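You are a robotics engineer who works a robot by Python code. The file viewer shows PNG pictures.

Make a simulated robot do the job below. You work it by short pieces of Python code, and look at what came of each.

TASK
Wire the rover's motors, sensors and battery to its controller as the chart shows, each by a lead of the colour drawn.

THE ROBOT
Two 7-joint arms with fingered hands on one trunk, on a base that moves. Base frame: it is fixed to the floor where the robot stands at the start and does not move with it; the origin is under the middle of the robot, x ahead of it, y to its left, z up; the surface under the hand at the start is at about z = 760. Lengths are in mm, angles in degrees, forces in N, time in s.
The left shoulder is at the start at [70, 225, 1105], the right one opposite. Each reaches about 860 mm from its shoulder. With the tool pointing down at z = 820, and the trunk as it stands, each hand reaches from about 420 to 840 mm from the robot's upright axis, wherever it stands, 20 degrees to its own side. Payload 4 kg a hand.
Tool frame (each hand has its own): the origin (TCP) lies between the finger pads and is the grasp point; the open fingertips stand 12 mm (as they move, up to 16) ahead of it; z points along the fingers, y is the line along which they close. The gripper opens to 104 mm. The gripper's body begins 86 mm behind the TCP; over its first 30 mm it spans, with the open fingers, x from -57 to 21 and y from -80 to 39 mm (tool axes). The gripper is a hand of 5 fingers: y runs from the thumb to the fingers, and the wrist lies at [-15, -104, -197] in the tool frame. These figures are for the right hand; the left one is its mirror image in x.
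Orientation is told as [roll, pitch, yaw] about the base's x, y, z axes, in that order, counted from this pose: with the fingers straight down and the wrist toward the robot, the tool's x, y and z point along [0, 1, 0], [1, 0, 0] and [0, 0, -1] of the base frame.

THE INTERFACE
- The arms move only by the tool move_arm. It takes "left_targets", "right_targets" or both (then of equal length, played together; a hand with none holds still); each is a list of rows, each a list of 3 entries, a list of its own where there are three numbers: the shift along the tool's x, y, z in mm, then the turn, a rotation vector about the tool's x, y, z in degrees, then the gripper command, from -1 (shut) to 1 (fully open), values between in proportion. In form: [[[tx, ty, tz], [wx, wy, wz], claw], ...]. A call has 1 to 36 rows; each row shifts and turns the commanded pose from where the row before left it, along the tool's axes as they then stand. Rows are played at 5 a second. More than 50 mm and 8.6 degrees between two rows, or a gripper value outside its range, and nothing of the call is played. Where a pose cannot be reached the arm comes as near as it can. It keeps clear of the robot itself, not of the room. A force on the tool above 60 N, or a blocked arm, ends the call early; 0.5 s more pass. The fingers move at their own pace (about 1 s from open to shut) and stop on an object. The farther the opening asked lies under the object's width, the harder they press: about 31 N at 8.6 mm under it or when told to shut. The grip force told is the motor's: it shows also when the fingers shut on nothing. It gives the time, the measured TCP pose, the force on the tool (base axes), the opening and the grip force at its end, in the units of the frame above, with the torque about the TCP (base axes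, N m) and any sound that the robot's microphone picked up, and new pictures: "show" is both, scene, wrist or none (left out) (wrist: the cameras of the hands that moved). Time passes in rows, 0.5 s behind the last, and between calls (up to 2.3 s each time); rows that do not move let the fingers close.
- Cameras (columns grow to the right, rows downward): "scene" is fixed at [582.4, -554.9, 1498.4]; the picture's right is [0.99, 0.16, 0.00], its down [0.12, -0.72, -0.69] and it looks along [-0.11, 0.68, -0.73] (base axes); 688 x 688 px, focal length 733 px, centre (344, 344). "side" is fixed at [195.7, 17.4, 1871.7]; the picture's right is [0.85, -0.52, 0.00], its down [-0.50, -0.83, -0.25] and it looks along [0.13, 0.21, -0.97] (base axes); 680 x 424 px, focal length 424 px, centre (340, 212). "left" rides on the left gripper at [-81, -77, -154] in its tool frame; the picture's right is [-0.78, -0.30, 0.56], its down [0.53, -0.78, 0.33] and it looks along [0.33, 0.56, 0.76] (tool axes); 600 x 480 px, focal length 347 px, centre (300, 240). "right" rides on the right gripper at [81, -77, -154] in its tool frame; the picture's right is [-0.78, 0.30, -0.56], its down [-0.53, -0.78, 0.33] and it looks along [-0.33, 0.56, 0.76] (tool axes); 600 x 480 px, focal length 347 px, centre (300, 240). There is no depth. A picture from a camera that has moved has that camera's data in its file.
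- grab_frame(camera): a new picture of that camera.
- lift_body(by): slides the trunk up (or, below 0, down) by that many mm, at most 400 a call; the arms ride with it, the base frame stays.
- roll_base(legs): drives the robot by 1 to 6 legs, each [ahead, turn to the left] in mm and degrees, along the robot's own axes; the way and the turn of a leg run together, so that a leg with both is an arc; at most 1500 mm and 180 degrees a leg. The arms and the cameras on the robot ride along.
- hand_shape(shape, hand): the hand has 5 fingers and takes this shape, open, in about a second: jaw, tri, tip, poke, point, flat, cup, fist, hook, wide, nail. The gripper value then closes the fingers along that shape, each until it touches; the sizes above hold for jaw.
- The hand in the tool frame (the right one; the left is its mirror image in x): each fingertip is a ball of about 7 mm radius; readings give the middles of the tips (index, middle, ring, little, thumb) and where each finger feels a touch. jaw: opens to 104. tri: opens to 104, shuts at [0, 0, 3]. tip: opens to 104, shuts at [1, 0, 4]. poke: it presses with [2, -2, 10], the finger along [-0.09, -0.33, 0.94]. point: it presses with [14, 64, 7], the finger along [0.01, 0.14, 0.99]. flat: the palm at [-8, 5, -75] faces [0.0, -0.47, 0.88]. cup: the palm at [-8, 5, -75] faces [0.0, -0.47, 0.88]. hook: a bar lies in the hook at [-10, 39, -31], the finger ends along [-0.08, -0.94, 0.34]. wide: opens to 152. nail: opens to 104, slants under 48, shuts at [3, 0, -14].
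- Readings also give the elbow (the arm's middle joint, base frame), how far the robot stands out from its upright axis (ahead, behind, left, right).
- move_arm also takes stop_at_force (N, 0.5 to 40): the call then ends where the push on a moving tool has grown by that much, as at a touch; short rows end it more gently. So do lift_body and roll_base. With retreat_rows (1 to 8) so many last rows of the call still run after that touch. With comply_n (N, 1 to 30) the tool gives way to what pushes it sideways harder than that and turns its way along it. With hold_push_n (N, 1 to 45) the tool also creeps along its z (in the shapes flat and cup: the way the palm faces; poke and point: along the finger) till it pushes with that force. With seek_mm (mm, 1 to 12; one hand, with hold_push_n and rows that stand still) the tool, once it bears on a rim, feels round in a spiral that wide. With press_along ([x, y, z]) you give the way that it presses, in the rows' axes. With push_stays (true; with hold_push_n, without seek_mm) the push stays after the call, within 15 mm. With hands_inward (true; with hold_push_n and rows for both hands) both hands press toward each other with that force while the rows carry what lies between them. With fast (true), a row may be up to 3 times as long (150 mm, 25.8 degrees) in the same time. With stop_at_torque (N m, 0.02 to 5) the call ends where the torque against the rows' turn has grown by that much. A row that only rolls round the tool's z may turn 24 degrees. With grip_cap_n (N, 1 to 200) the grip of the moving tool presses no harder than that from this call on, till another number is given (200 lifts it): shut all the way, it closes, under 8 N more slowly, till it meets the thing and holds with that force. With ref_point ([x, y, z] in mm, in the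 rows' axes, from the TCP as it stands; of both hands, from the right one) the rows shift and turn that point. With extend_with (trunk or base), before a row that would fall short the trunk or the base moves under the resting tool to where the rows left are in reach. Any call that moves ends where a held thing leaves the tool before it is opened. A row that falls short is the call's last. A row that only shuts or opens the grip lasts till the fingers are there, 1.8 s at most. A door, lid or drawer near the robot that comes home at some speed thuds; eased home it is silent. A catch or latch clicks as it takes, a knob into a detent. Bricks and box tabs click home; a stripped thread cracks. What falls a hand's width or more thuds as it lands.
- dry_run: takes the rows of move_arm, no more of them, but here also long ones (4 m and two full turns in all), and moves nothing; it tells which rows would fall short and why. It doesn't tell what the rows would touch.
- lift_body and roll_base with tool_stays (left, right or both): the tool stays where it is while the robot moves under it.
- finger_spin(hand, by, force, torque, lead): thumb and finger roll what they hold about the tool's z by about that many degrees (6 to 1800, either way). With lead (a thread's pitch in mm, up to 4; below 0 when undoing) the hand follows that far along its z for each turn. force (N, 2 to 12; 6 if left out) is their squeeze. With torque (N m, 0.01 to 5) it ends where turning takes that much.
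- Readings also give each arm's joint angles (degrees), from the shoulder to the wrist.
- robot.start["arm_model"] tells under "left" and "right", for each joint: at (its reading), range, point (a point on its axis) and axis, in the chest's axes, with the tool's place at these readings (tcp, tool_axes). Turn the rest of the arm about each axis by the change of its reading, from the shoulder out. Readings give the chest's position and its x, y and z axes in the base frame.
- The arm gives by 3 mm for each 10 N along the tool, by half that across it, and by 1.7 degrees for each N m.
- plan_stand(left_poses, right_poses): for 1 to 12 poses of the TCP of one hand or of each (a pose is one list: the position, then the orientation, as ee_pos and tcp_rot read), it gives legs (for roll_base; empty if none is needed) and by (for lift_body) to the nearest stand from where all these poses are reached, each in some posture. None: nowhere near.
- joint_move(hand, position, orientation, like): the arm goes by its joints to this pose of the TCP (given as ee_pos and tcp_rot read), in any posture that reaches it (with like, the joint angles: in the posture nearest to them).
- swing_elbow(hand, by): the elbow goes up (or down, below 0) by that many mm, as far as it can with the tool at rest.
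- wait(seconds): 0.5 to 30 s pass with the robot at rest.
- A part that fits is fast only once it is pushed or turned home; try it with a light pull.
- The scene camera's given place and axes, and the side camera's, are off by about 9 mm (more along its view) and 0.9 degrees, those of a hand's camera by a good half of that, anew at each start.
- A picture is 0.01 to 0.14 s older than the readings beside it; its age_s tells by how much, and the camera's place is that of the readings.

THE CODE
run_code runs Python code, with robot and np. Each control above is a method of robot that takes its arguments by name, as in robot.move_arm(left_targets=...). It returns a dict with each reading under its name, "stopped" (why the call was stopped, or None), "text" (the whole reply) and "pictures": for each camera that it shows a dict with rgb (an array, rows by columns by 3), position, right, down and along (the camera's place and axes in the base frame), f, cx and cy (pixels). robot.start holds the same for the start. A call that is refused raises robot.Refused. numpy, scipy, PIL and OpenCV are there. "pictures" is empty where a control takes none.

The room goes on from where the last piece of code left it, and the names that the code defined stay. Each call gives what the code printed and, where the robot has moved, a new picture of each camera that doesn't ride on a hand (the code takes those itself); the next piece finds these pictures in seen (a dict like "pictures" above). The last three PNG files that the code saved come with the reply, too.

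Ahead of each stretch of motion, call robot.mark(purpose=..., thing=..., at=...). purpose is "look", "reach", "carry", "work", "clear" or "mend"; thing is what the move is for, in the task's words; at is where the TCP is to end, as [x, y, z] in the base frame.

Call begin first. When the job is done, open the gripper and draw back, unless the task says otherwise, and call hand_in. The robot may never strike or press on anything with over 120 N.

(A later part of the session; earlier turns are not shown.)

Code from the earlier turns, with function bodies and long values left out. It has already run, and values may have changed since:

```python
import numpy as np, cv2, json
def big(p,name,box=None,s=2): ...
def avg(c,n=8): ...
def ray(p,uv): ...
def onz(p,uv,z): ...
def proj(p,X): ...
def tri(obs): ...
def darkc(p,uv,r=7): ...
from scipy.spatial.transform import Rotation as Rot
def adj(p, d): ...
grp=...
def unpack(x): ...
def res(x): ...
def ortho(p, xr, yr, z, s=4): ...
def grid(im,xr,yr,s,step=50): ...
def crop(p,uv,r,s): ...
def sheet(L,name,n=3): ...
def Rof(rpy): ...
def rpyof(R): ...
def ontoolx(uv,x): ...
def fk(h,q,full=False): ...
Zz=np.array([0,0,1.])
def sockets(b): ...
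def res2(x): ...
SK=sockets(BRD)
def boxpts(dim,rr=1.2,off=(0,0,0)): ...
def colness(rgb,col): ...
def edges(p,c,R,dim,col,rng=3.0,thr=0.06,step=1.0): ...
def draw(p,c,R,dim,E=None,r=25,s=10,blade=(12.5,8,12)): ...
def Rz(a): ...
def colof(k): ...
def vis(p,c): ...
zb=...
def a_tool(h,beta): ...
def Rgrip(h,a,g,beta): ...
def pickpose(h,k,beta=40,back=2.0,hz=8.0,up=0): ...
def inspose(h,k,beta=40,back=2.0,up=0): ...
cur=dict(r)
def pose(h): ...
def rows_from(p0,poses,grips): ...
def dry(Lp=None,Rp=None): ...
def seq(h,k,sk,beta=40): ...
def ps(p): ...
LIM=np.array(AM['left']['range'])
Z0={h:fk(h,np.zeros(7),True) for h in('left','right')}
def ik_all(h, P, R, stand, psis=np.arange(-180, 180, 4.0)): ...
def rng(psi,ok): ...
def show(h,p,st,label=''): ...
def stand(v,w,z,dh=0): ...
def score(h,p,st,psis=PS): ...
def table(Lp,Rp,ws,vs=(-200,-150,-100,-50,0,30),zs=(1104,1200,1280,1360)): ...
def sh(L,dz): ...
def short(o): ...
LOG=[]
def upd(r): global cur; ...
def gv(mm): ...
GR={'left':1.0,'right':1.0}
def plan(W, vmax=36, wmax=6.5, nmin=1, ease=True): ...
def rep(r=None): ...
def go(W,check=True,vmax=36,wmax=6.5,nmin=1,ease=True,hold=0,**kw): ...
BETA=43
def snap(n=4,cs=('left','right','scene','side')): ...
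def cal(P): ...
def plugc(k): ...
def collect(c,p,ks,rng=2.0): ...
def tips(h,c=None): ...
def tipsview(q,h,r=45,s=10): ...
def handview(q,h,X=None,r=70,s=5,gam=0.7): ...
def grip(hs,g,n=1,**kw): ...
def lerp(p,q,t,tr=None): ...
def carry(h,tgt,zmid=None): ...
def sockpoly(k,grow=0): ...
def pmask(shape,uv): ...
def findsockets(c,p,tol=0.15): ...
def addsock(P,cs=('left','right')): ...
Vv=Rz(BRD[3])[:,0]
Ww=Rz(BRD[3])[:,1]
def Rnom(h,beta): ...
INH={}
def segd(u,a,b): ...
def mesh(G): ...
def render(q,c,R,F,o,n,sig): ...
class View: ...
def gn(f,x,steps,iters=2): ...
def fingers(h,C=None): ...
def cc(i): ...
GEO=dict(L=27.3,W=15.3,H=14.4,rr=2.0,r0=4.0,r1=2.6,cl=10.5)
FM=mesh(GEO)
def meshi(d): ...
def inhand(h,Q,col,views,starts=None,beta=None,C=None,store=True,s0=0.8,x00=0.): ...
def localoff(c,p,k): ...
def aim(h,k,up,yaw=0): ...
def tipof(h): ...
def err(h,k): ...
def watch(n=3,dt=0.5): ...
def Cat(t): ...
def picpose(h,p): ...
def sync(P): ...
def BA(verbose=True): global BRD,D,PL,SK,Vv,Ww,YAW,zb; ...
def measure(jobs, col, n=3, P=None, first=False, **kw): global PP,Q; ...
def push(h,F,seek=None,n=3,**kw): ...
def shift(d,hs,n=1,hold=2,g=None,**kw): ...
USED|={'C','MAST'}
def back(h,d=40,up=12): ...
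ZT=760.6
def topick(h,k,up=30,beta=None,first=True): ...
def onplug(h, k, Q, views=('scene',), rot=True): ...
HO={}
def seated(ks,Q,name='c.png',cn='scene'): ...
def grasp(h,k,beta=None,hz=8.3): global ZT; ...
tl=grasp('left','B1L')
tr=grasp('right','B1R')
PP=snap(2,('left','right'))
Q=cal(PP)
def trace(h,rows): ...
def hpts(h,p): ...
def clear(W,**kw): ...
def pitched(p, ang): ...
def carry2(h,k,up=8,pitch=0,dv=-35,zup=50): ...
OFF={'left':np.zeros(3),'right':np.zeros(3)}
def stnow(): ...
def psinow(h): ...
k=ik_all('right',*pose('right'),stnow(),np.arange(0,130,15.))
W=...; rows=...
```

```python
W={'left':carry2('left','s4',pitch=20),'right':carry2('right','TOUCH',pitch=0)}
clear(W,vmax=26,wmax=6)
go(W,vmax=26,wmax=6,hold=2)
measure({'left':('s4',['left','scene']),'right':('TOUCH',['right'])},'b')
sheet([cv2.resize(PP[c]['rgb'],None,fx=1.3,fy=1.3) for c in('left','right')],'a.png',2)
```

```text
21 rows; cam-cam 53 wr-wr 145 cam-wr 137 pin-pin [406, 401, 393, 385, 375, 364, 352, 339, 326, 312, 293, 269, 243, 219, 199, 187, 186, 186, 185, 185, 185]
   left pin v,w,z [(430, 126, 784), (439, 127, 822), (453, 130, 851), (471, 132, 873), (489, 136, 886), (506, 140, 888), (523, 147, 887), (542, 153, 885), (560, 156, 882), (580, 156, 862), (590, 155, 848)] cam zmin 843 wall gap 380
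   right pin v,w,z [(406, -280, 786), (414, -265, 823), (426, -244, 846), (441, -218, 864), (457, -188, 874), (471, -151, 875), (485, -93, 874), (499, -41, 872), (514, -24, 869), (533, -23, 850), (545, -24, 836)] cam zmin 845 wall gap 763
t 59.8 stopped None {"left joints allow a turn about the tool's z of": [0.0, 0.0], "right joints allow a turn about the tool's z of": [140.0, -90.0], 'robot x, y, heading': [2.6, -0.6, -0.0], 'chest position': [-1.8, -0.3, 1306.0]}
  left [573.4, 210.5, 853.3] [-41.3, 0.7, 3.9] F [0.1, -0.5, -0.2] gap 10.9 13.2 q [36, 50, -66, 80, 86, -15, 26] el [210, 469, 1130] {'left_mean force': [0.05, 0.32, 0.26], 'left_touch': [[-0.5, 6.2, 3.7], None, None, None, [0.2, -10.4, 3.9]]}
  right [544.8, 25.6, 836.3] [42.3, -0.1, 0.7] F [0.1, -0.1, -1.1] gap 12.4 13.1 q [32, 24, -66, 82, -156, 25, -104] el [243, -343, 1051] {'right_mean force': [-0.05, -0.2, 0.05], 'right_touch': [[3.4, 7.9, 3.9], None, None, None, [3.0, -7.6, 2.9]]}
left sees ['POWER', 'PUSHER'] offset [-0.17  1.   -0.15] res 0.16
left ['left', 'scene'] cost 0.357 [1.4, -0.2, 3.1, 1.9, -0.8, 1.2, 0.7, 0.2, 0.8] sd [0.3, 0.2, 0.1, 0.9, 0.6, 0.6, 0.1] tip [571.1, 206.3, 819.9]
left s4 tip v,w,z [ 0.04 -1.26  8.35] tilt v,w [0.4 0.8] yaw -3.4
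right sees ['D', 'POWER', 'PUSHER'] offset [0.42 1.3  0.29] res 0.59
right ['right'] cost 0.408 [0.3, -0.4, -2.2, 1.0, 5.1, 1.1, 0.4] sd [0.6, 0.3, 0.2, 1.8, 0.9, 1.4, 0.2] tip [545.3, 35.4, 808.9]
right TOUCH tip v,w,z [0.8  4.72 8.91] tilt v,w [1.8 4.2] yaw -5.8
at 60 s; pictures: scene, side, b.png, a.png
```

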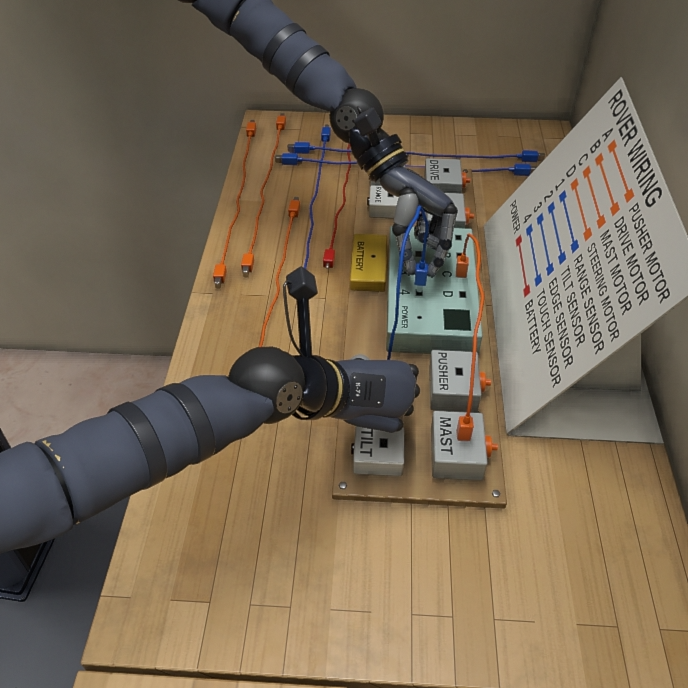

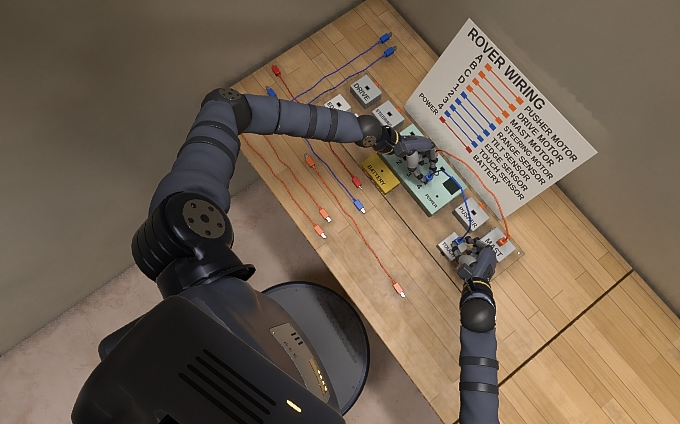

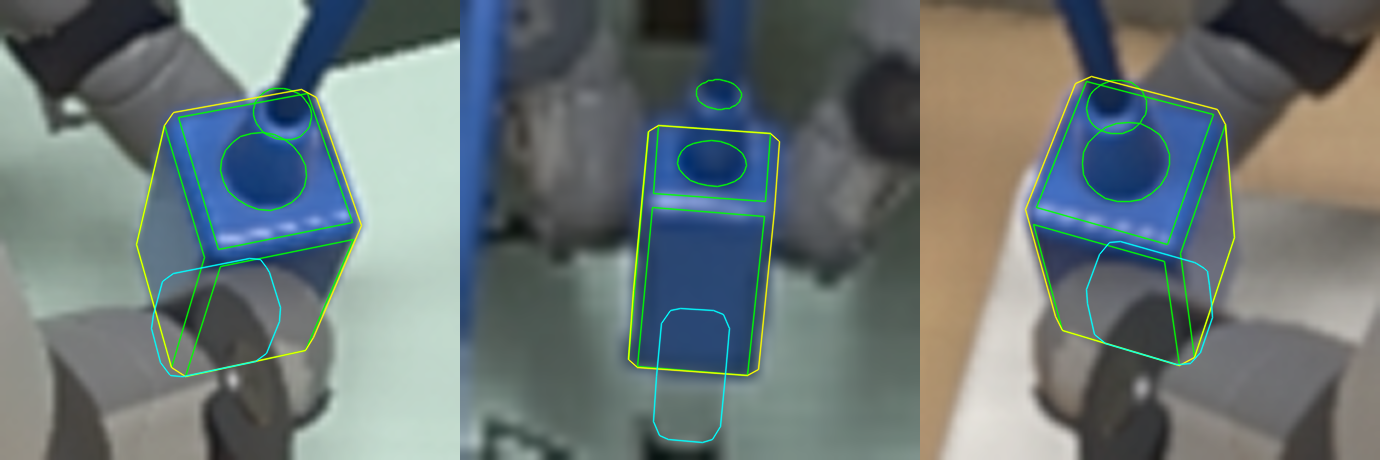

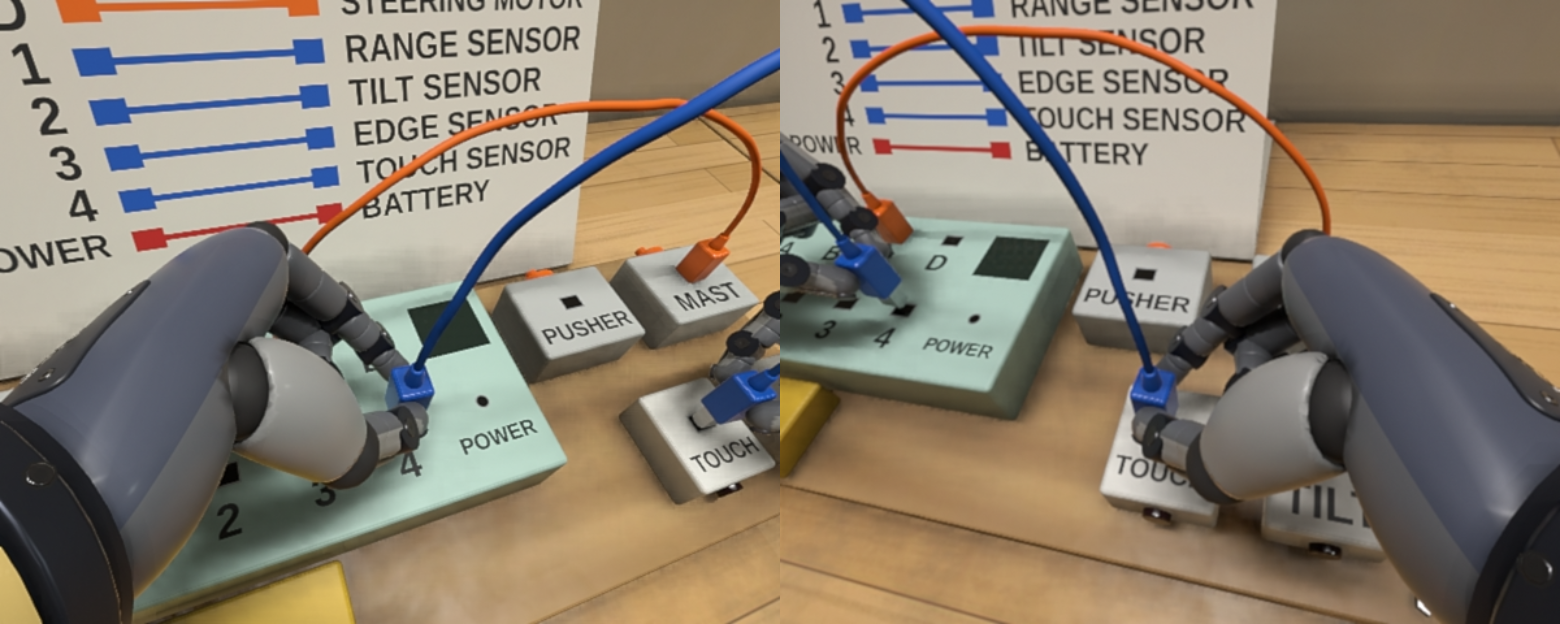

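```python
def measure(jobs,col,n=3,P=None,first=False,name='b.png',**kw):
    global Q,PP
    PP=P or snap(n);sync(PP);Q=cal(PP);L=[]
    for h in('left','right'):
        k=jobs[h][0] if h in jobs else next(iter(jobs.values()))[0]
        if h in jobs or any(h in v[1] for v in jobs.values()):
            d=localoff(h,PP[h],k);Q[h]['position']=Q[h]['position']-d;cur[h+'_ee_pos']=(np.array(cur[h+'_ee_pos'])-d).tolist()
        OFF[h]=np.zeros(3)
    for h,(k,views) in jobs.items():
        L+=inhand(h,Q,col,views,[np.zeros(6) if first else INH[h][2]],**kw);err(h,k)
    sheet(L,name,3)
J={'left':('s4',['left','scene','right']),'right':('TOUCH',['right','left'])}
measure(J,'b',P=PP,name='a.png')
go({'left':[aim('left','s4',1.5)],'right':[aim('right','TOUCH',1.5)]},vmax=3,wmax=2.5,hold=1)
measure(J,'b')
```

```text
left sees ['POWER', 'PUSHER'] offset [-0.17  1.   -0.15] res 0.16
right sees ['D', 'POWER', 'PUSHER'] offset [0.42 1.3  0.29] res 0.59
left ['left', 'scene', 'right'] cost 0.377 [1.2, -0.2, 3.1, 2.5, -0.2, 0.3, 0.6, 0.2, 0.5, 0.8, -0.3] sd [0.3, 0.1, 0.1, 0.6, 0.4, 0.3, 0.1] tip [570.7, 205.6, 820.2]
left s4 tip v,w,z [-0.52 -0.88  8.53] tilt v,w [-0.5  1.4] yaw -3.9
right ['right', 'left'] cost 0.421 [1.8, 0.5, -2.8, -1.6, 3.2, -2.9, 0.4, -1.6, 0.1] sd [0.3, 0.1, 0.1, 0.6, 0.3, 0.2, 0.2] tip [542.9, 33.3, 807.1]
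right TOUCH tip v,w,z [-1.22  4.08  7.36] tilt v,w [-2.5  2.6] yaw -3.1
t 61.0 stopped None {"left joints allow a turn about the tool's z of": [0.0, 0.0], "right joints allow a turn about the tool's z of": [140.0, -90.0], 'robot x, y, heading': [2.6, -0.6, -0.0], 'chest position': [-1.9, -0.2, 1306.0]}
  left [574.3, 212.1, 845.9] [-43.0, 0.1, 8.2] F [0.7, 0.1, -0.6] gap 10.9 12.9 q [34, 50, -65, 81, 76, -11, 38] el [202, 466, 1123] {'left_touch': [[-1.7, 6.3, 4.2], None, None, None, [-0.2, -10.1, 2.2]]}
  right [545.1, 23.2, 830.0] [39.8, -2.6, 3.6] F [-0.7, 0.5, -0.1] gap 10.9 13.4 q [34, 25, -68, 81, -156, 24, -106] el [247, -347, 1055] {'right_touch': [[2.9, 8.2, 4.1], None, None, None, [1.5, -8.3, 3.0]]}
left sees ['POWER', 'PUSHER'] offset [ 0.02 -0.27  0.03] res 0.04
right sees ['D', 'POWER', 'PUSHER'] offset [-0.02 -0.27 -0.47] res 0.77
left ['left', 'scene', 'right'] cost 0.414 [1.4, -0.1, 3.2, 2.1, 0.1, -0.0, 0.6, 0.0, -0.0, 1.0, 0.0] sd [0.3, 0.2, 0.1, 0.7, 0.4, 0.3, 0.1] tip [572.2, 205.6, 812.0]
left s4 tip v,w,z [ 0.97 -1.05  0.3 ] tilt v,w [-0.2 -0. ] yaw 0.6
right ['right', 'left'] cost 0.383 [1.1, -0.0, -2.9, -0.4, 2.9, -2.4, 0.5, 0.0, 0.2] sd [0.3, 0.2, 0.1, 0.7, 0.5, 0.3, 0.2] tip [544.7, 30.0, 798.7]
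right TOUCH tip v,w,z [ 0.23  0.7  -1.03] tilt v,w [ 0.3 -0.3] yaw -1.5
at 61 s; pictures: scene, side, a.png, b.png
```

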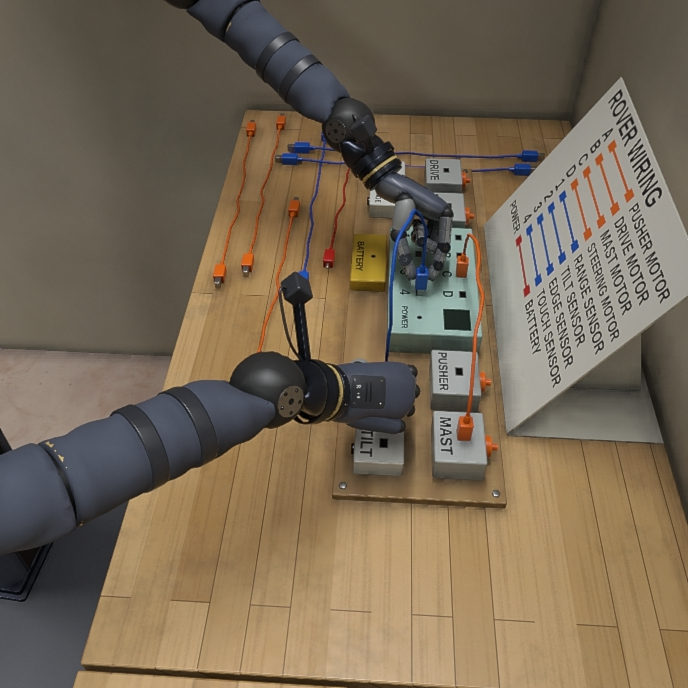

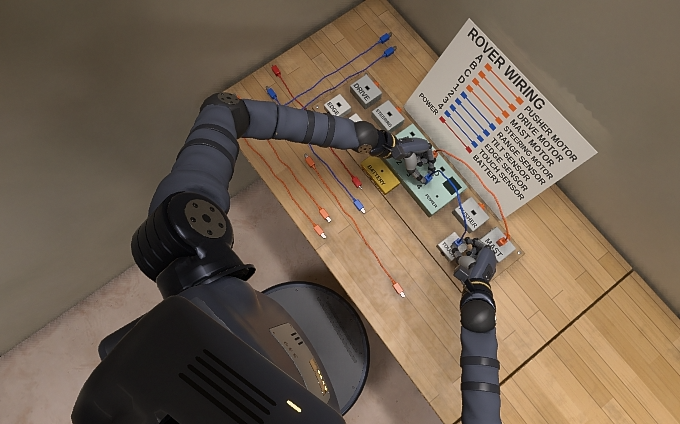

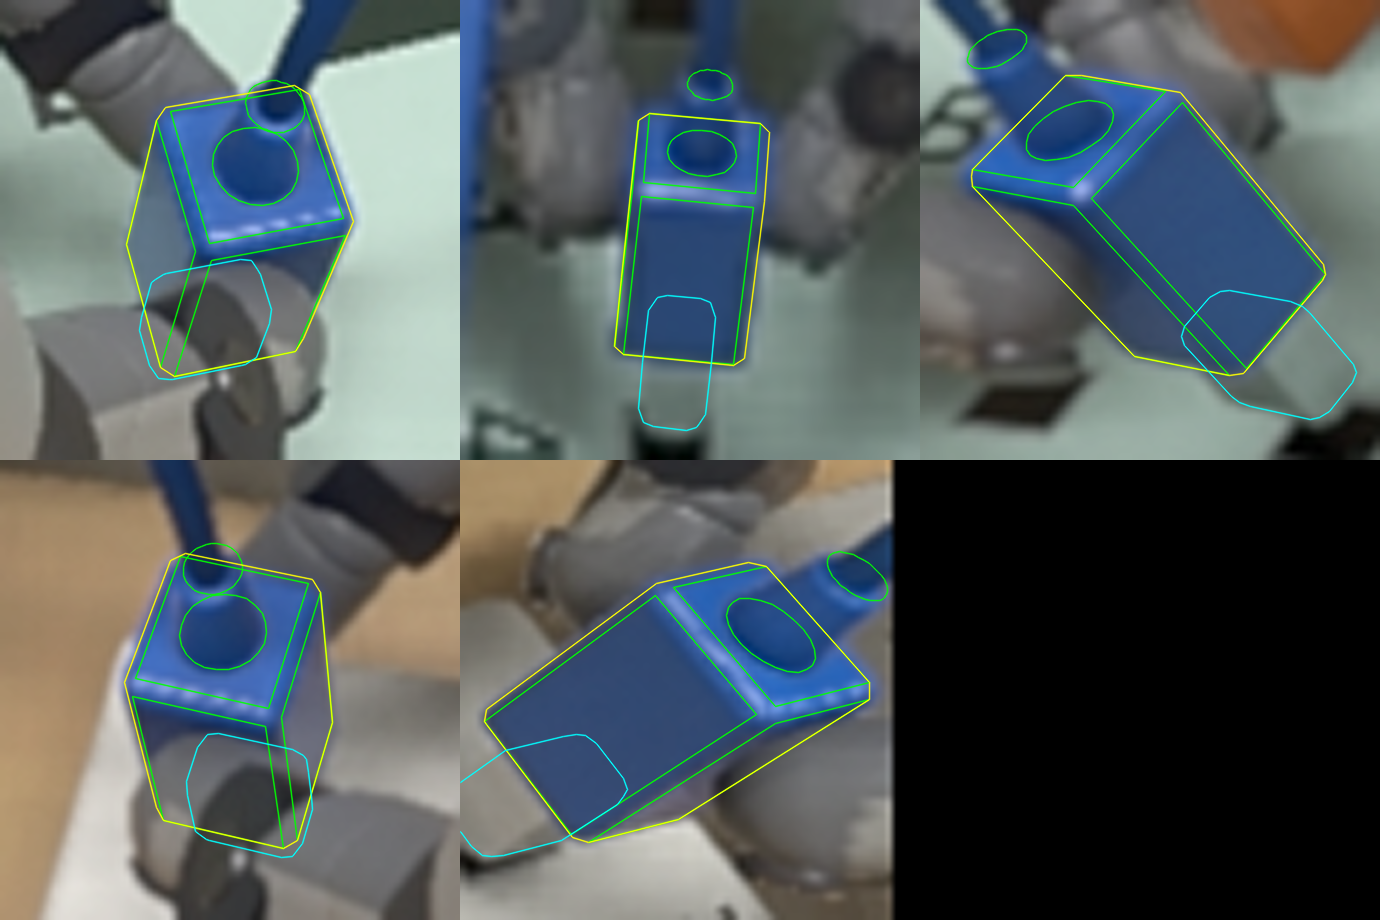

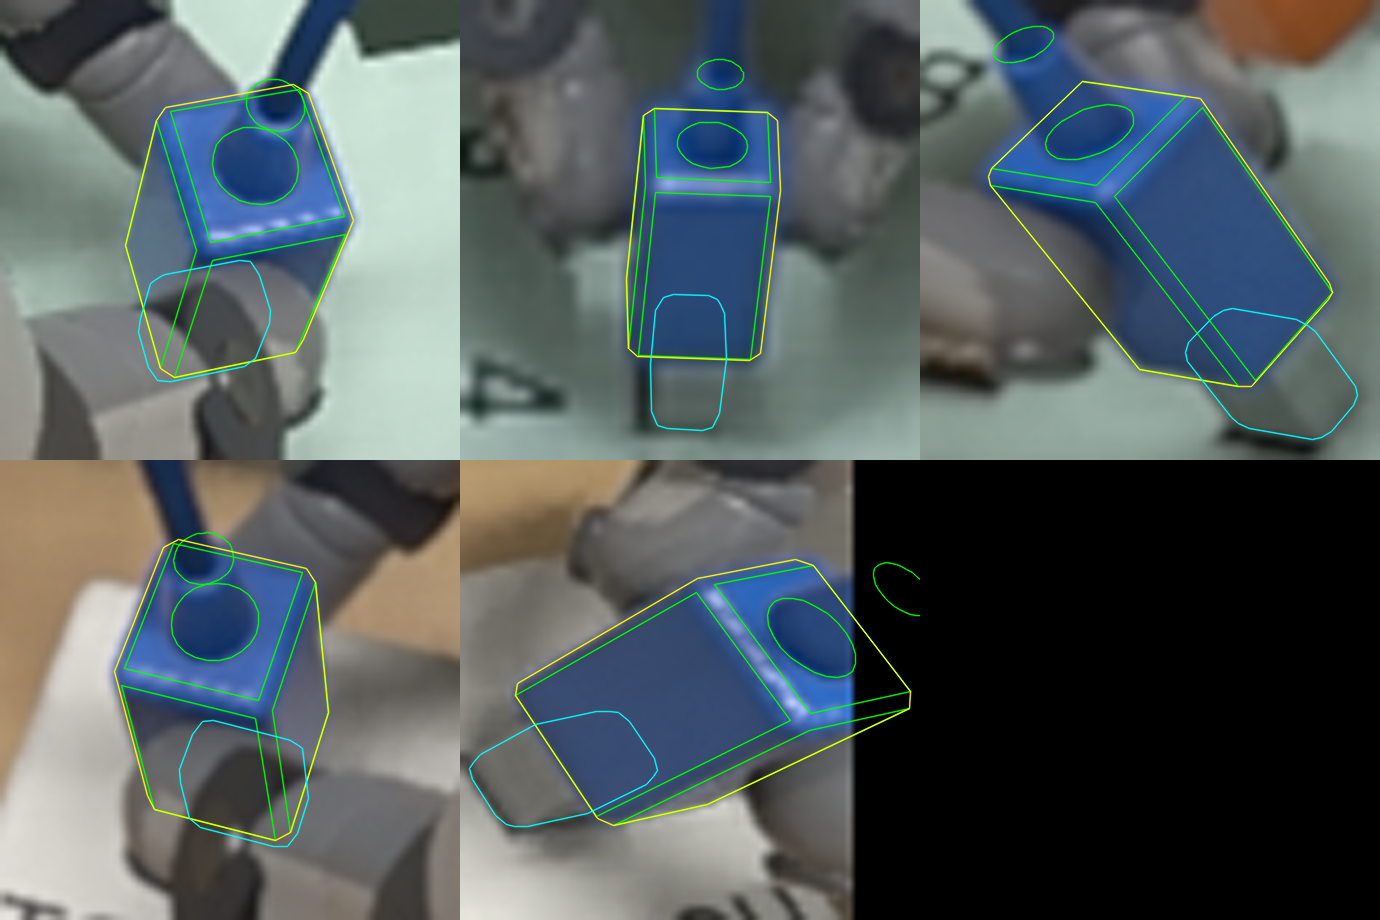

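```python
robot.mark(purpose="work",thing="blue plug into the touch sensor",at=aim('right','TOUCH',-12.5)[0].round().tolist())
tl=aim('left','s4',-0.5);dl=tl[0]-pose('left')[0]
push('right',13,seek=2.5)
robot.mark(purpose="work",thing="blue plug into controller socket 4",at=aim('left','s4',-12.5)[0].round().tolist())
shift(dl,['left'],hold=0)
push('left',13,seek=2.5)
measure(J,'b',s0=1.2)
```

```text
t 66.4 stopped stopped in row 3 (right hand): it sank and bears again, or is held from two sides; the commanded pose is now the measured one {"right joints allow a turn about the tool's z of": [140.0, -80.0], 'the right tool went since the first touch': [0.4, 0.5, -6.1], 'robot x, y, heading': [2.6, -0.6, -0.0], 'chest position': [-0.5, -1.0, 1306.1], 'heard': 'snap', 'stopped in row 3 (right hand)': 'it sank and bears again, or is held from two sides; the commanded pose is now the measured one'}
  left [574.4, 212.2, 846.0] [-43.0, 0.1, 8.2] F [-0.1, -0.7, 0.0] gap 10.9 13.3 q [34, 50, -65, 81, 76, -11, 38] el [202, 466, 1123] {'left_mean force': [-0.08, 0.05, -0.14], 'left_touch': [[-0.6, 5.8, 3.2], None, None, None, [0.1, -10.5, 2.7]]}
  right [546.6, 22.2, 818.1] [41.2, -2.7, 4.1] F [-2.5, -0.4, 2.7] gap 11.6 13.2 q [34, 24, -70, 77, -154, 19, -107] el [249, -343, 1056] {'right_mean force': [-0.93, -0.67, 5.75], 'right_touch': [[3.1, 6.6, 4.3], None, None, None, [2.3, -9.3, 3.4]]}
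t 66.9 stopped None {"left joints allow a turn about the tool's z of": [0.0, 0.0], 'robot x, y, heading': [2.6, -0.6, -0.0], 'chest position': [-0.9, -1.1, 1306.2]}
  left [572.9, 213.4, 844.5] [-43.0, 0.1, 8.2] F [-0.4, -0.1, 0.5] gap 10.9 12.8 q [34, 50, -65, 81, 76, -11, 38] el [204, 468, 1122] {'left_touch': [[-1.2, 5.6, 4.7], None, None, None, [-1.1, -10.2, 2.4]]}
  right [546.5, 22.2, 818.1] [41.1, -2.7, 4.1] F [-2.0, -0.4, 2.1] gap 11.6 12.9 q [34, 24, -70, 77, -154, 19, -107] el [249, -343, 1056] {'right_touch': [[3.1, 8.4, 4.1], None, None, None, [2.3, -9.4, 3.6]]}
t 80.3 stopped stopped in row 3 (left hand): it sank and bears again, or is held from two sides; the commanded pose is now the measured one {"left joints allow a turn about the tool's z of": [0.0, 0.0], 'the left tool went since the first touch': [-0.6, 1.4, -5.0], 'robot x, y, heading': [2.6, -0.6, -0.0], 'chest position': [-1.1, -0.2, 1305.2], 'stopped in row 3 (left hand)': 'it sank and bears again, or is held from two sides; the commanded pose is now the measured one'}
  left [572.3, 215.3, 832.3] [-45.5, 1.4, 6.3] F [-0.6, -0.9, 4.6] gap 12.2 13.0 q [30, 47, -59, 75, 102, -15, 8] el [196, 455, 1105] {'left_mean force': [0.06, -0.3, 6.43], 'left_touch': [[-1.0, 5.6, 4.2], None, None, None, [0.5, -9.4, 2.0]]}
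  right [546.3, 22.0, 817.9] [41.1, -2.7, 4.1] F [-0.1, 0.6, 1.4] gap 12.5 13.0 q [34, 24, -70, 77, -154, 19, -107] el [251, -345, 1054] {'right_mean force': [-0.68, 0.59, 2.33], 'right_touch': [[2.4, 8.2, 4.3], None, None, None, [1.9, -7.5, 3.1]]}
left sees ['POWER', 'PUSHER'] offset [ 0.33  0.71 -0.04] res 0.2
right sees ['D', 'POWER', 'PUSHER'] offset [0.88 0.48 0.16] res 0.29
left ['left', 'scene', 'right'] cost 0.355 [0.2, -0.3, 3.4, 1.2, -2.1, 0.2, 0.8, -0.0, 0.1, 0.7, -0.3] sd [0.3, 0.2, 0.1, 0.8, 0.5, 0.4, 0.2] tip [570.7, 206.3, 802.7]
left s4 tip v,w,z [-0.44 -0.22 -9.01] tilt v,w [-1.2 -4.6] yaw -0.3
right ['right', 'left'] cost 0.394 [1.8, 0.4, -2.8, -2.5, 4.5, -2.8, 0.4, -0.5, 0.1] sd [0.3, 0.2, 0.1, 0.7, 0.4, 0.3, 0.2] tip [544.4, 30.7, 787.9]
right TOUCH tip v,w,z [  0.08   1.39 -11.76] tilt v,w [-0.1  2.6] yaw 1.4
at 80 s; pictures: scene, side, b.png
```

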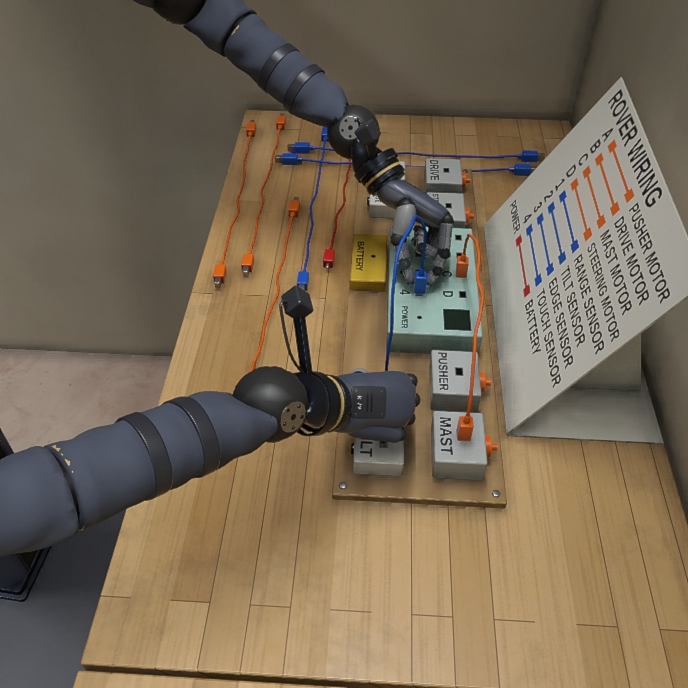

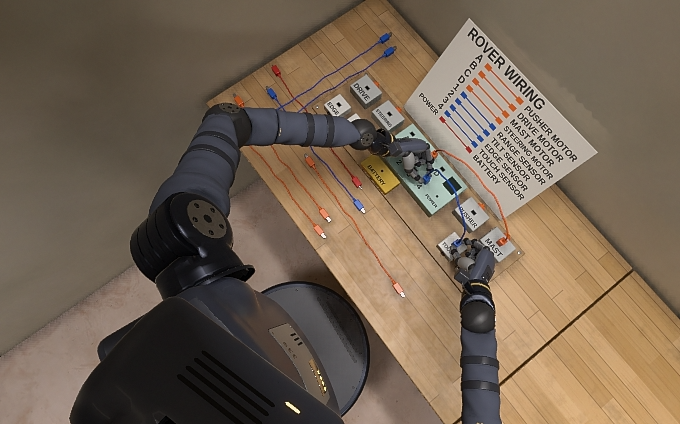

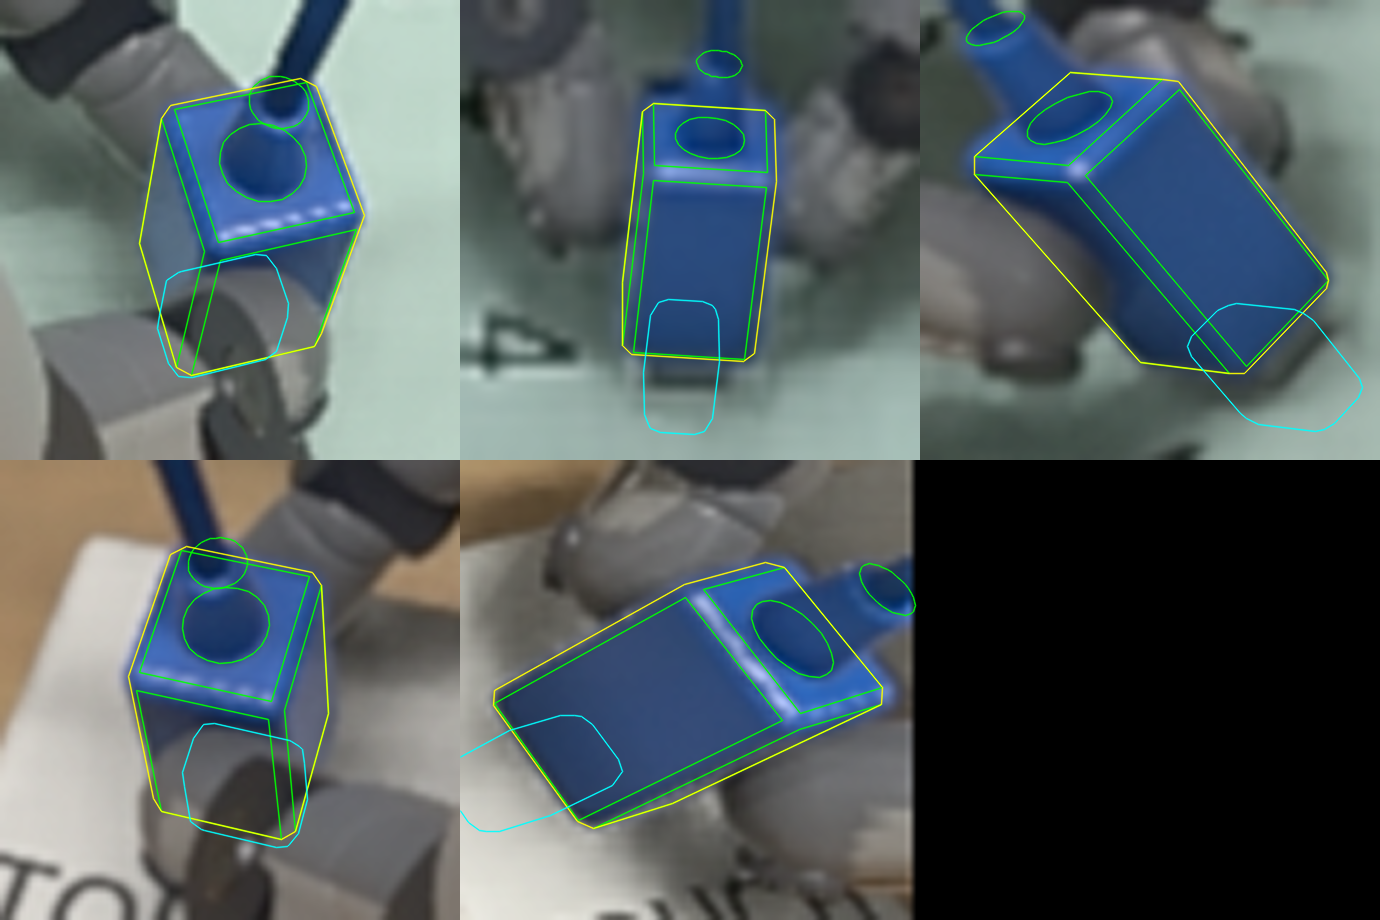

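```python
t=aim('left','s4',-10.0)
go({'left':[t]},vmax=2,wmax=2.5,ease=False,stop_at_force=8)
push('left',16,n=8)
measure({'left':J['left']},'b',s0=1.2)
```

```text
t 81.1 stopped None {"left joints allow a turn about the tool's z of": [0.0, 0.0], 'robot x, y, heading': [2.6, -0.6, -0.0], 'chest position': [-1.2, -0.1, 1305.2]}
  left [573.6, 214.0, 832.4] [-40.9, 0.4, 6.4] F [-2.2, 2.1, 3.6] gap 12.2 12.9 q [36, 49, -69, 78, 80, -11, 33] el [213, 464, 1123] {'left_touch': [[-0.8, 5.5, 3.6], None, None, None, [0.1, -9.9, 1.3]]}
  right [546.3, 22.1, 817.9] [41.1, -2.7, 4.1] F [-1.0, 0.7, 1.5] gap 12.5 13.2 q [34, 24, -70, 77, -154, 19, -107] el [251, -345, 1054] {'right_touch': [[3.6, 8.1, 3.9], None, None, None, [1.9, -8.1, 3.2]]}
t 83.1 stopped None {"left joints allow a turn about the tool's z of": [0.0, 0.0], 'robot x, y, heading': [2.6, -0.6, -0.0], 'chest position': [-2.6, -0.8, 1305.5], 'heard': 'snap'}
  left [573.7, 214.7, 826.7] [-41.2, 0.0, 6.5] F [-2.7, -0.2, 13.7] gap 12.7 13.6 q [36, 48, -69, 76, 86, -10, 26] el [212, 459, 1120] {'left_mean force': [-3.59, 0.7, 11.69], 'left_touch': [[-1.0, 4.4, 2.9], None, None, None, [-0.5, -11.2, 2.6]]}
  right [544.6, 22.4, 818.8] [41.2, -2.7, 4.1] F [1.6, 1.3, -0.2] gap 12.5 13.2 q [34, 24, -70, 77, -154, 19, -107] el [250, -345, 1052] {'right_mean force': [0.88, 0.92, 0.65], 'right_touch': [[2.4, 7.9, 4.3], None, None, None, [2.6, -8.2, 2.7]]}
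left sees ['POWER', 'PUSHER'] offset [-0.87  0.29 -0.17] res 0.22
right sees ['D', 'POWER', 'PUSHER'] offset [ 0.38 -0.15 -0.06] res 0.34
left ['left', 'scene', 'right'] cost 0.371 [-1.4, 0.0, 3.6, 1.4, -3.3, -1.4, 0.8, -0.1, -0.1, 0.2, -0.5] sd [0.3, 0.2, 0.1, 0.8, 0.4, 0.4, 0.2] tip [570.9, 206.0, 799.0]
left s4 tip v,w,z [ -0.22  -0.51 -12.7 ] tilt v,w [-1.5 -1.5] yaw -0.3
at 83 s; pictures: scene, side, b.png
```

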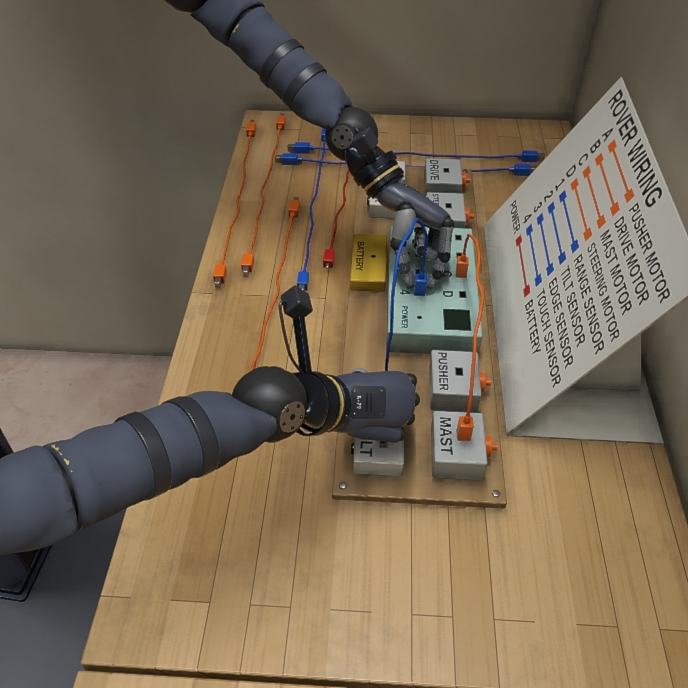

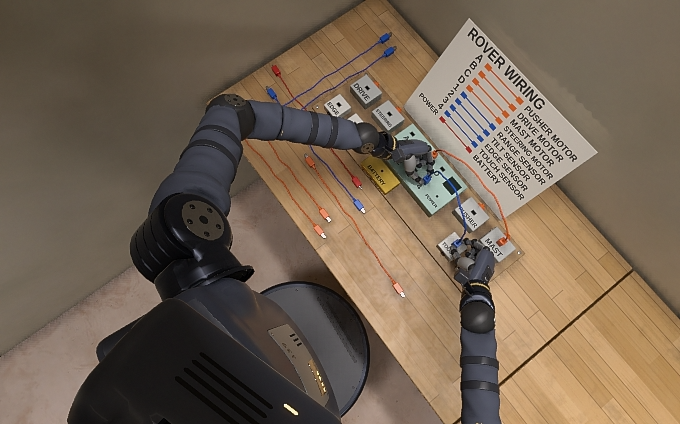

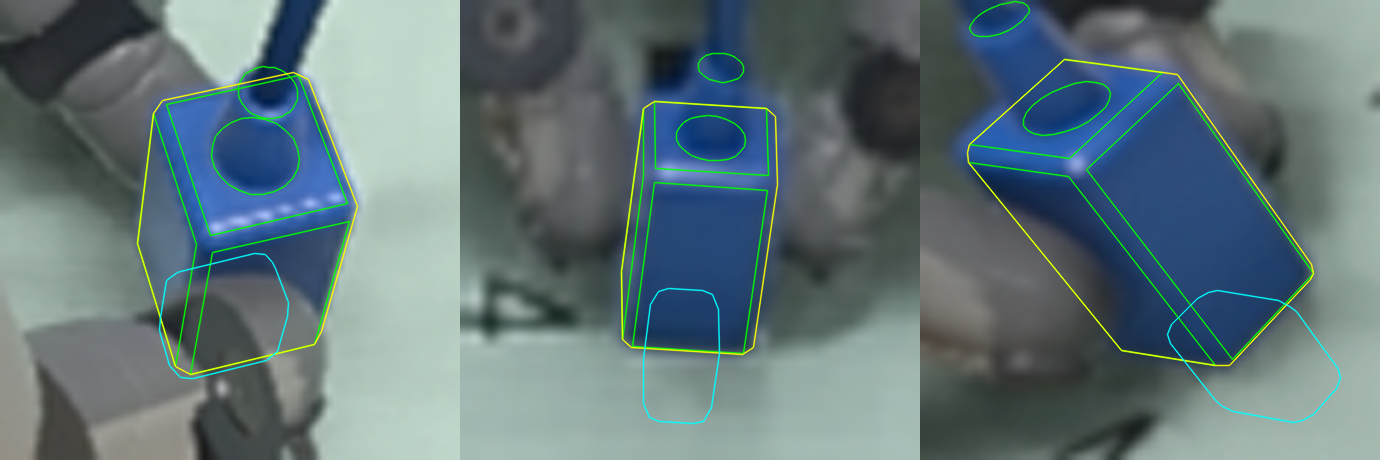

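```python
def pull(h,F=3.5,n=5):
    z0=pose(h)[0][2];d=(pose(h)[1].T@Zz).tolist()
    r=upd(robot.move_arm(**{h+'_targets':[[[0,0,0],[0,0,0],GR[h]]]*n},hold_push_n=F,press_along=d))
    print(h,'pull: force',r[h+'_ft_force'],r.get(h+'_mean force'),'rose',round(pose(h)[0][2]-z0,1),r['stopped'],r.get('heard'));return r
robot.mark(purpose="work",thing="light pull on the plugs in 4 and the touch sensor",at=pose('left')[0].round().tolist())
pull('left');pull('right')
measure(J,'b',s0=1.5)
```

```text
left pull: force [-2.8, -1.5, -6.2] [-0.72, -1.41, -1.44] rose 5.2 None None
right pull: force [-0.8, -0.3, -5.0] [-0.83, 0.9, -3.82] rose 1.1 None None
left sees ['POWER', 'PUSHER'] offset [-0.36  1.22 -0.18] res 0.1
right sees ['POWER', 'PUSHER'] offset [0.75 0.61 0.31] res 0.28
left ['left', 'scene', 'right'] cost 0.555 [-0.2, -0.1, 2.9, 4.6, -2.6, -0.8, 0.8, -0.2, 0.7, 0.1, 0.4] sd [0.3, 0.2, 0.1, 0.8, 0.4, 0.4, 0.2] tip [571.2, 205.9, 800.7]
left s4 tip v,w,z [  0.    -0.66 -10.97] tilt v,w [-1.3 -0.3] yaw -3.5
right ['right'] cost 0.339 [0.7, -0.1, -2.3, -2.2, 3.3, -0.2, 0.4] sd [0.6, 0.3, 0.2, 1.3, 0.9, 1.4, 0.2] tip [545.0, 29.3, 789.9]
right TOUCH tip v,w,z [ 0.52 -0.02 -9.76] tilt v,w [2.4 1.2] yaw 1.0
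at 86 s; pictures: scene, side, b.png
```

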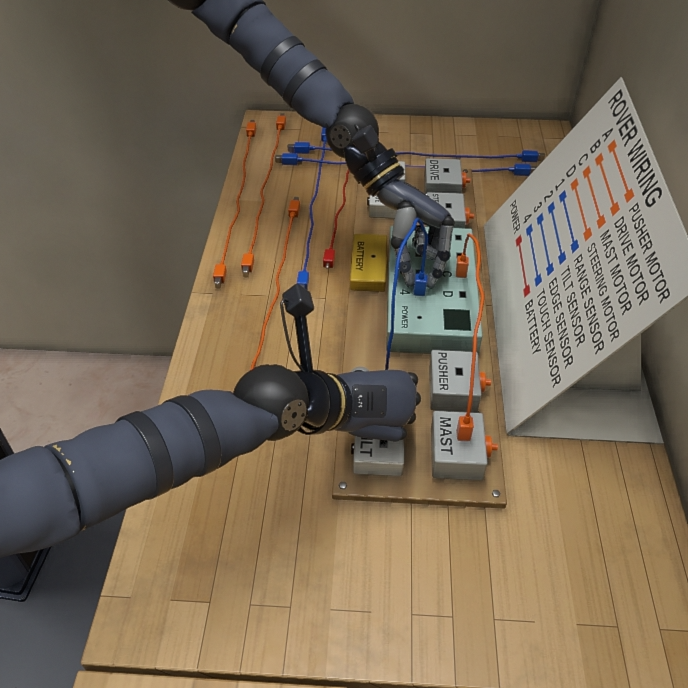

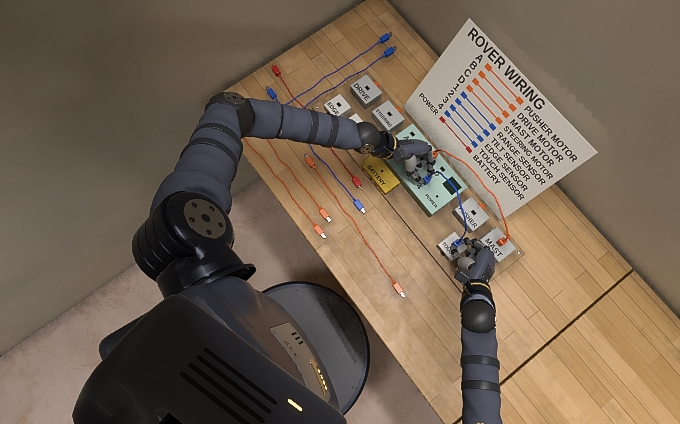

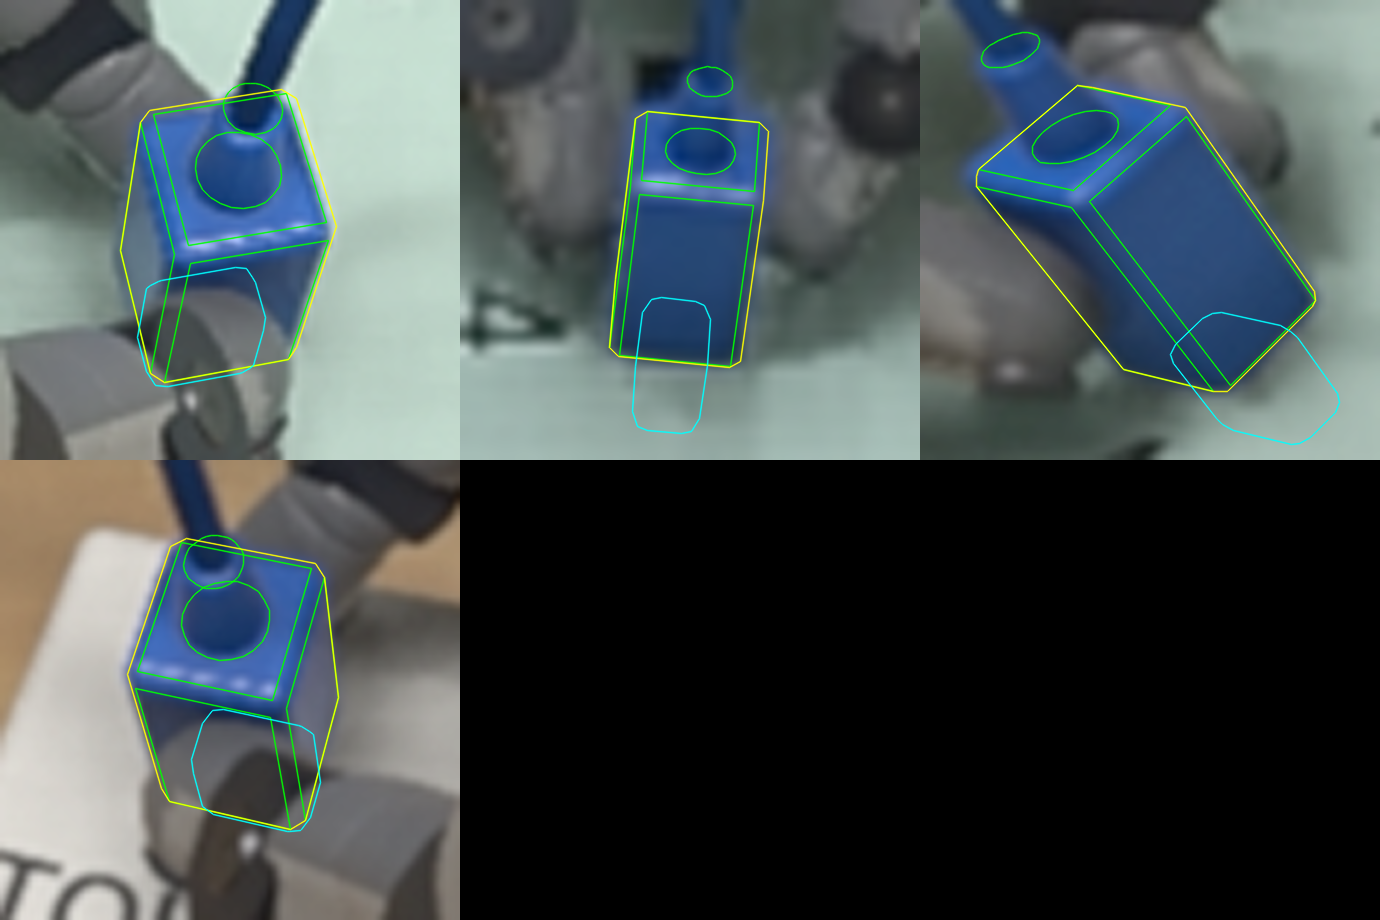

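```python
USED|={'s4','TOUCH'}
robot.mark(purpose="clear",thing="blue lead 4 to touch sensor",at=back('left')[0].round().tolist())
grip(['left','right'],gv(26))
def rotv(a,t):
    K=np.array([[0,-a[2],a[1]],[a[2],0,-a[0]],[-a[1],a[0],0]]);return np.eye(3)+np.sin(t)*K+(1-np.cos(t))*K@K
def fk0(h,q):
    P0_,R0_,pts,axs=Z0[h];R=np.eye(3);t=np.zeros(3);Pp=[];Aa=[]
    for i in range(7):
        Pp.append(R@pts[i]+t);Aa.append(R@axs[i]);Ri=rotv(axs[i],np.radians(q[i]));t=R@(pts[i]-Ri@pts[i])+t;R=R@Ri
    return R@P0_+t,R@R0_,np.array(Pp),np.array(Aa)
def simarm(h,q,path,st,kn=0.0,sub=3):
    q=np.array(q,float);Rc=Rz(st[2]);c=np.array([st[0],st[1],st[3]]);out=[];P,R,_,_=fk0(h,q);prev=(Rc@P+c,Rc@R)
    for p in path:
        for s_ in range(1,sub+1):
            pt=lerp(prev,p,s_/sub);Pd=Rc.T@(pt[0]-c);Rd=Rc.T@pt[1]
            for it in range(3):
                P,R,Pp,Aa=fk0(h,q);e=np.r_[(Pd-P)/300,Rot.from_matrix(Rd@R.T).as_rotvec()]
                Jm=np.vstack([np.cross(Aa,P-Pp).T/300,Aa.T]);Ji=Jm.T@np.linalg.inv(Jm@Jm.T+1e-5*np.eye(6))
                m=np.minimum(q-LIM[:,0],LIM[:,1]-q);g=np.sign(LIM.mean(1)-q)*np.clip(1-m/20,0,2)*2+kn*(LIM.mean(1)-q)/100
                q=q+np.degrees(Ji@e)+(np.eye(7)-Ji@Jm)@g*.3
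        prev=p;P,R,Pp,Aa=fk0(h,q);out.append((q.copy(),Rc@Pp[3]+c,np.minimum(q-LIM[:,0],LIM[:,1]-q).min()))
    return out
Cs=Cat(54.7)
for h in('left','right'):
    P_,R_=np.array(Cs[h+'_ee_pos']),Rof(Cs[h+'_tcp_rot']);wp=[(P_,R_)]+[w[:2] for w in W[h]]
    path=[lerp(a,b,t) for a,b in zip(wp,wp[1:]) for t in np.linspace(.2,1,5)]
    for kn in(0,.5,2):
        o=simarm(h,Cs[h+'_joint angles'],path,(0,0,0,1306),kn);print(h,kn,o[-1][0].round(),o[-1][1].round())
    print('true',Cat(59.8)[h+'_joint angles'],Cat(59.8)[h+'_elbow'])
for l in LOG[::1]:
    if 'left_joint angles' in l and l['t'] in(5.3,8.6,11.1,16.5,18.5,26.0,51.4,53.2,59.8): print(l['t'],np.round(l['left_joint angles']),np.round(l['right_joint angles']))
```

```text
t 87.6 stopped None {"left joints allow a turn about the tool's z of": [0.0, 0.0], "right joints allow a turn about the tool's z of": [140.0, -80.0], 'robot x, y, heading': [2.6, -0.6, -0.0], 'chest position': [-0.2, -0.5, 1305.0]}
  left [573.3, 213.5, 832.3] [-40.9, 0.4, 6.4] F [0.0, 0.2, -0.9] gap 25.1 0.1 q [36, 49, -69, 78, 80, -11, 33] el [210, 462, 1120] {'left_mean force': [-0.65, -0.09, -1.22]}
  right [546.5, 22.7, 818.7] [41.3, -2.6, 4.2] F [0.4, -0.4, 1.3] gap 25.7 0.1 q [34, 24, -69, 78, -154, 20, -107] el [248, -344, 1054] {'right_mean force': [0.1, -0.07, -0.93]}
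left 0 [ 36.  50. -66.  80.  89. -15.  23.] [ 210.  466. 1128.]
left 0.5 [ 33.  49. -61.  80.  87. -17.  23.] [ 203.  462. 1118.]
left 2 [ 27.  46. -51.  80.  83. -22.  21.] [ 191.  453. 1100.]
true [36.4, 50.3, -66.5, 80.4, 86.3, -14.7, 26.0] [210.1, 469.1, 1130.2]
right 0 [  49.   28.  -92.   82. -175.   21.  -63.] [ 298. -360. 1109.]
right 0.5 [  47.   28.  -89.   82. -172.   22.  -69.] [ 292. -360. 1102.]
right 2 [  42.   27.  -81.   82. -166.   22.  -80.] [ 277. -358. 1085.]
true [32.5, 24.5, -65.6, 81.7, -156.1, 25.4, -103.6] [243.0, -343.4, 1050.6]
5.3 [-12.  43.  38. 121.  55. -88.  -1.] [  94.    7.  -97.  101. -124.   86.  -82.]
8.6 [-12.  10. -44. 104. -58. -88.  31.] [  68.   10. -145.  107. -148.  106.  -66.]
11.1 [-12.  10. -44.  97. -59. -85.  36.] [  62.   11. -144.  100. -152.  104.  -69.]
16.5 [ 22.  19.   4.  72.  59. -60.   1.] [  77.   24. -120.   67. -136.   -3.  -75.]
18.5 [ 19.  15.   3.  70.  45. -53.  14.] [  65.   22. -113.   57. -137.   -5.  -79.]
26.0 [ 21.  17.   3.  64.  58. -52.  -5.] [  70.   18. -124.   53. -137.  -11.  -72.]
51.4 [  3.   7. -47.  91. -50. -91.  33.] [  68.   20. -136.   98. -159.   96.  -85.]
53.2 [  4.   5. -47.  84. -50. -89.  37.] [  64.   18. -136.   91. -158.   94.  -84.]
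59.8 [ 36.  50. -66.  80.  86. -15.  26.] [  32.   24.  -66.   82. -156.   25. -104.]
at 88 s; pictures: scene, side
```

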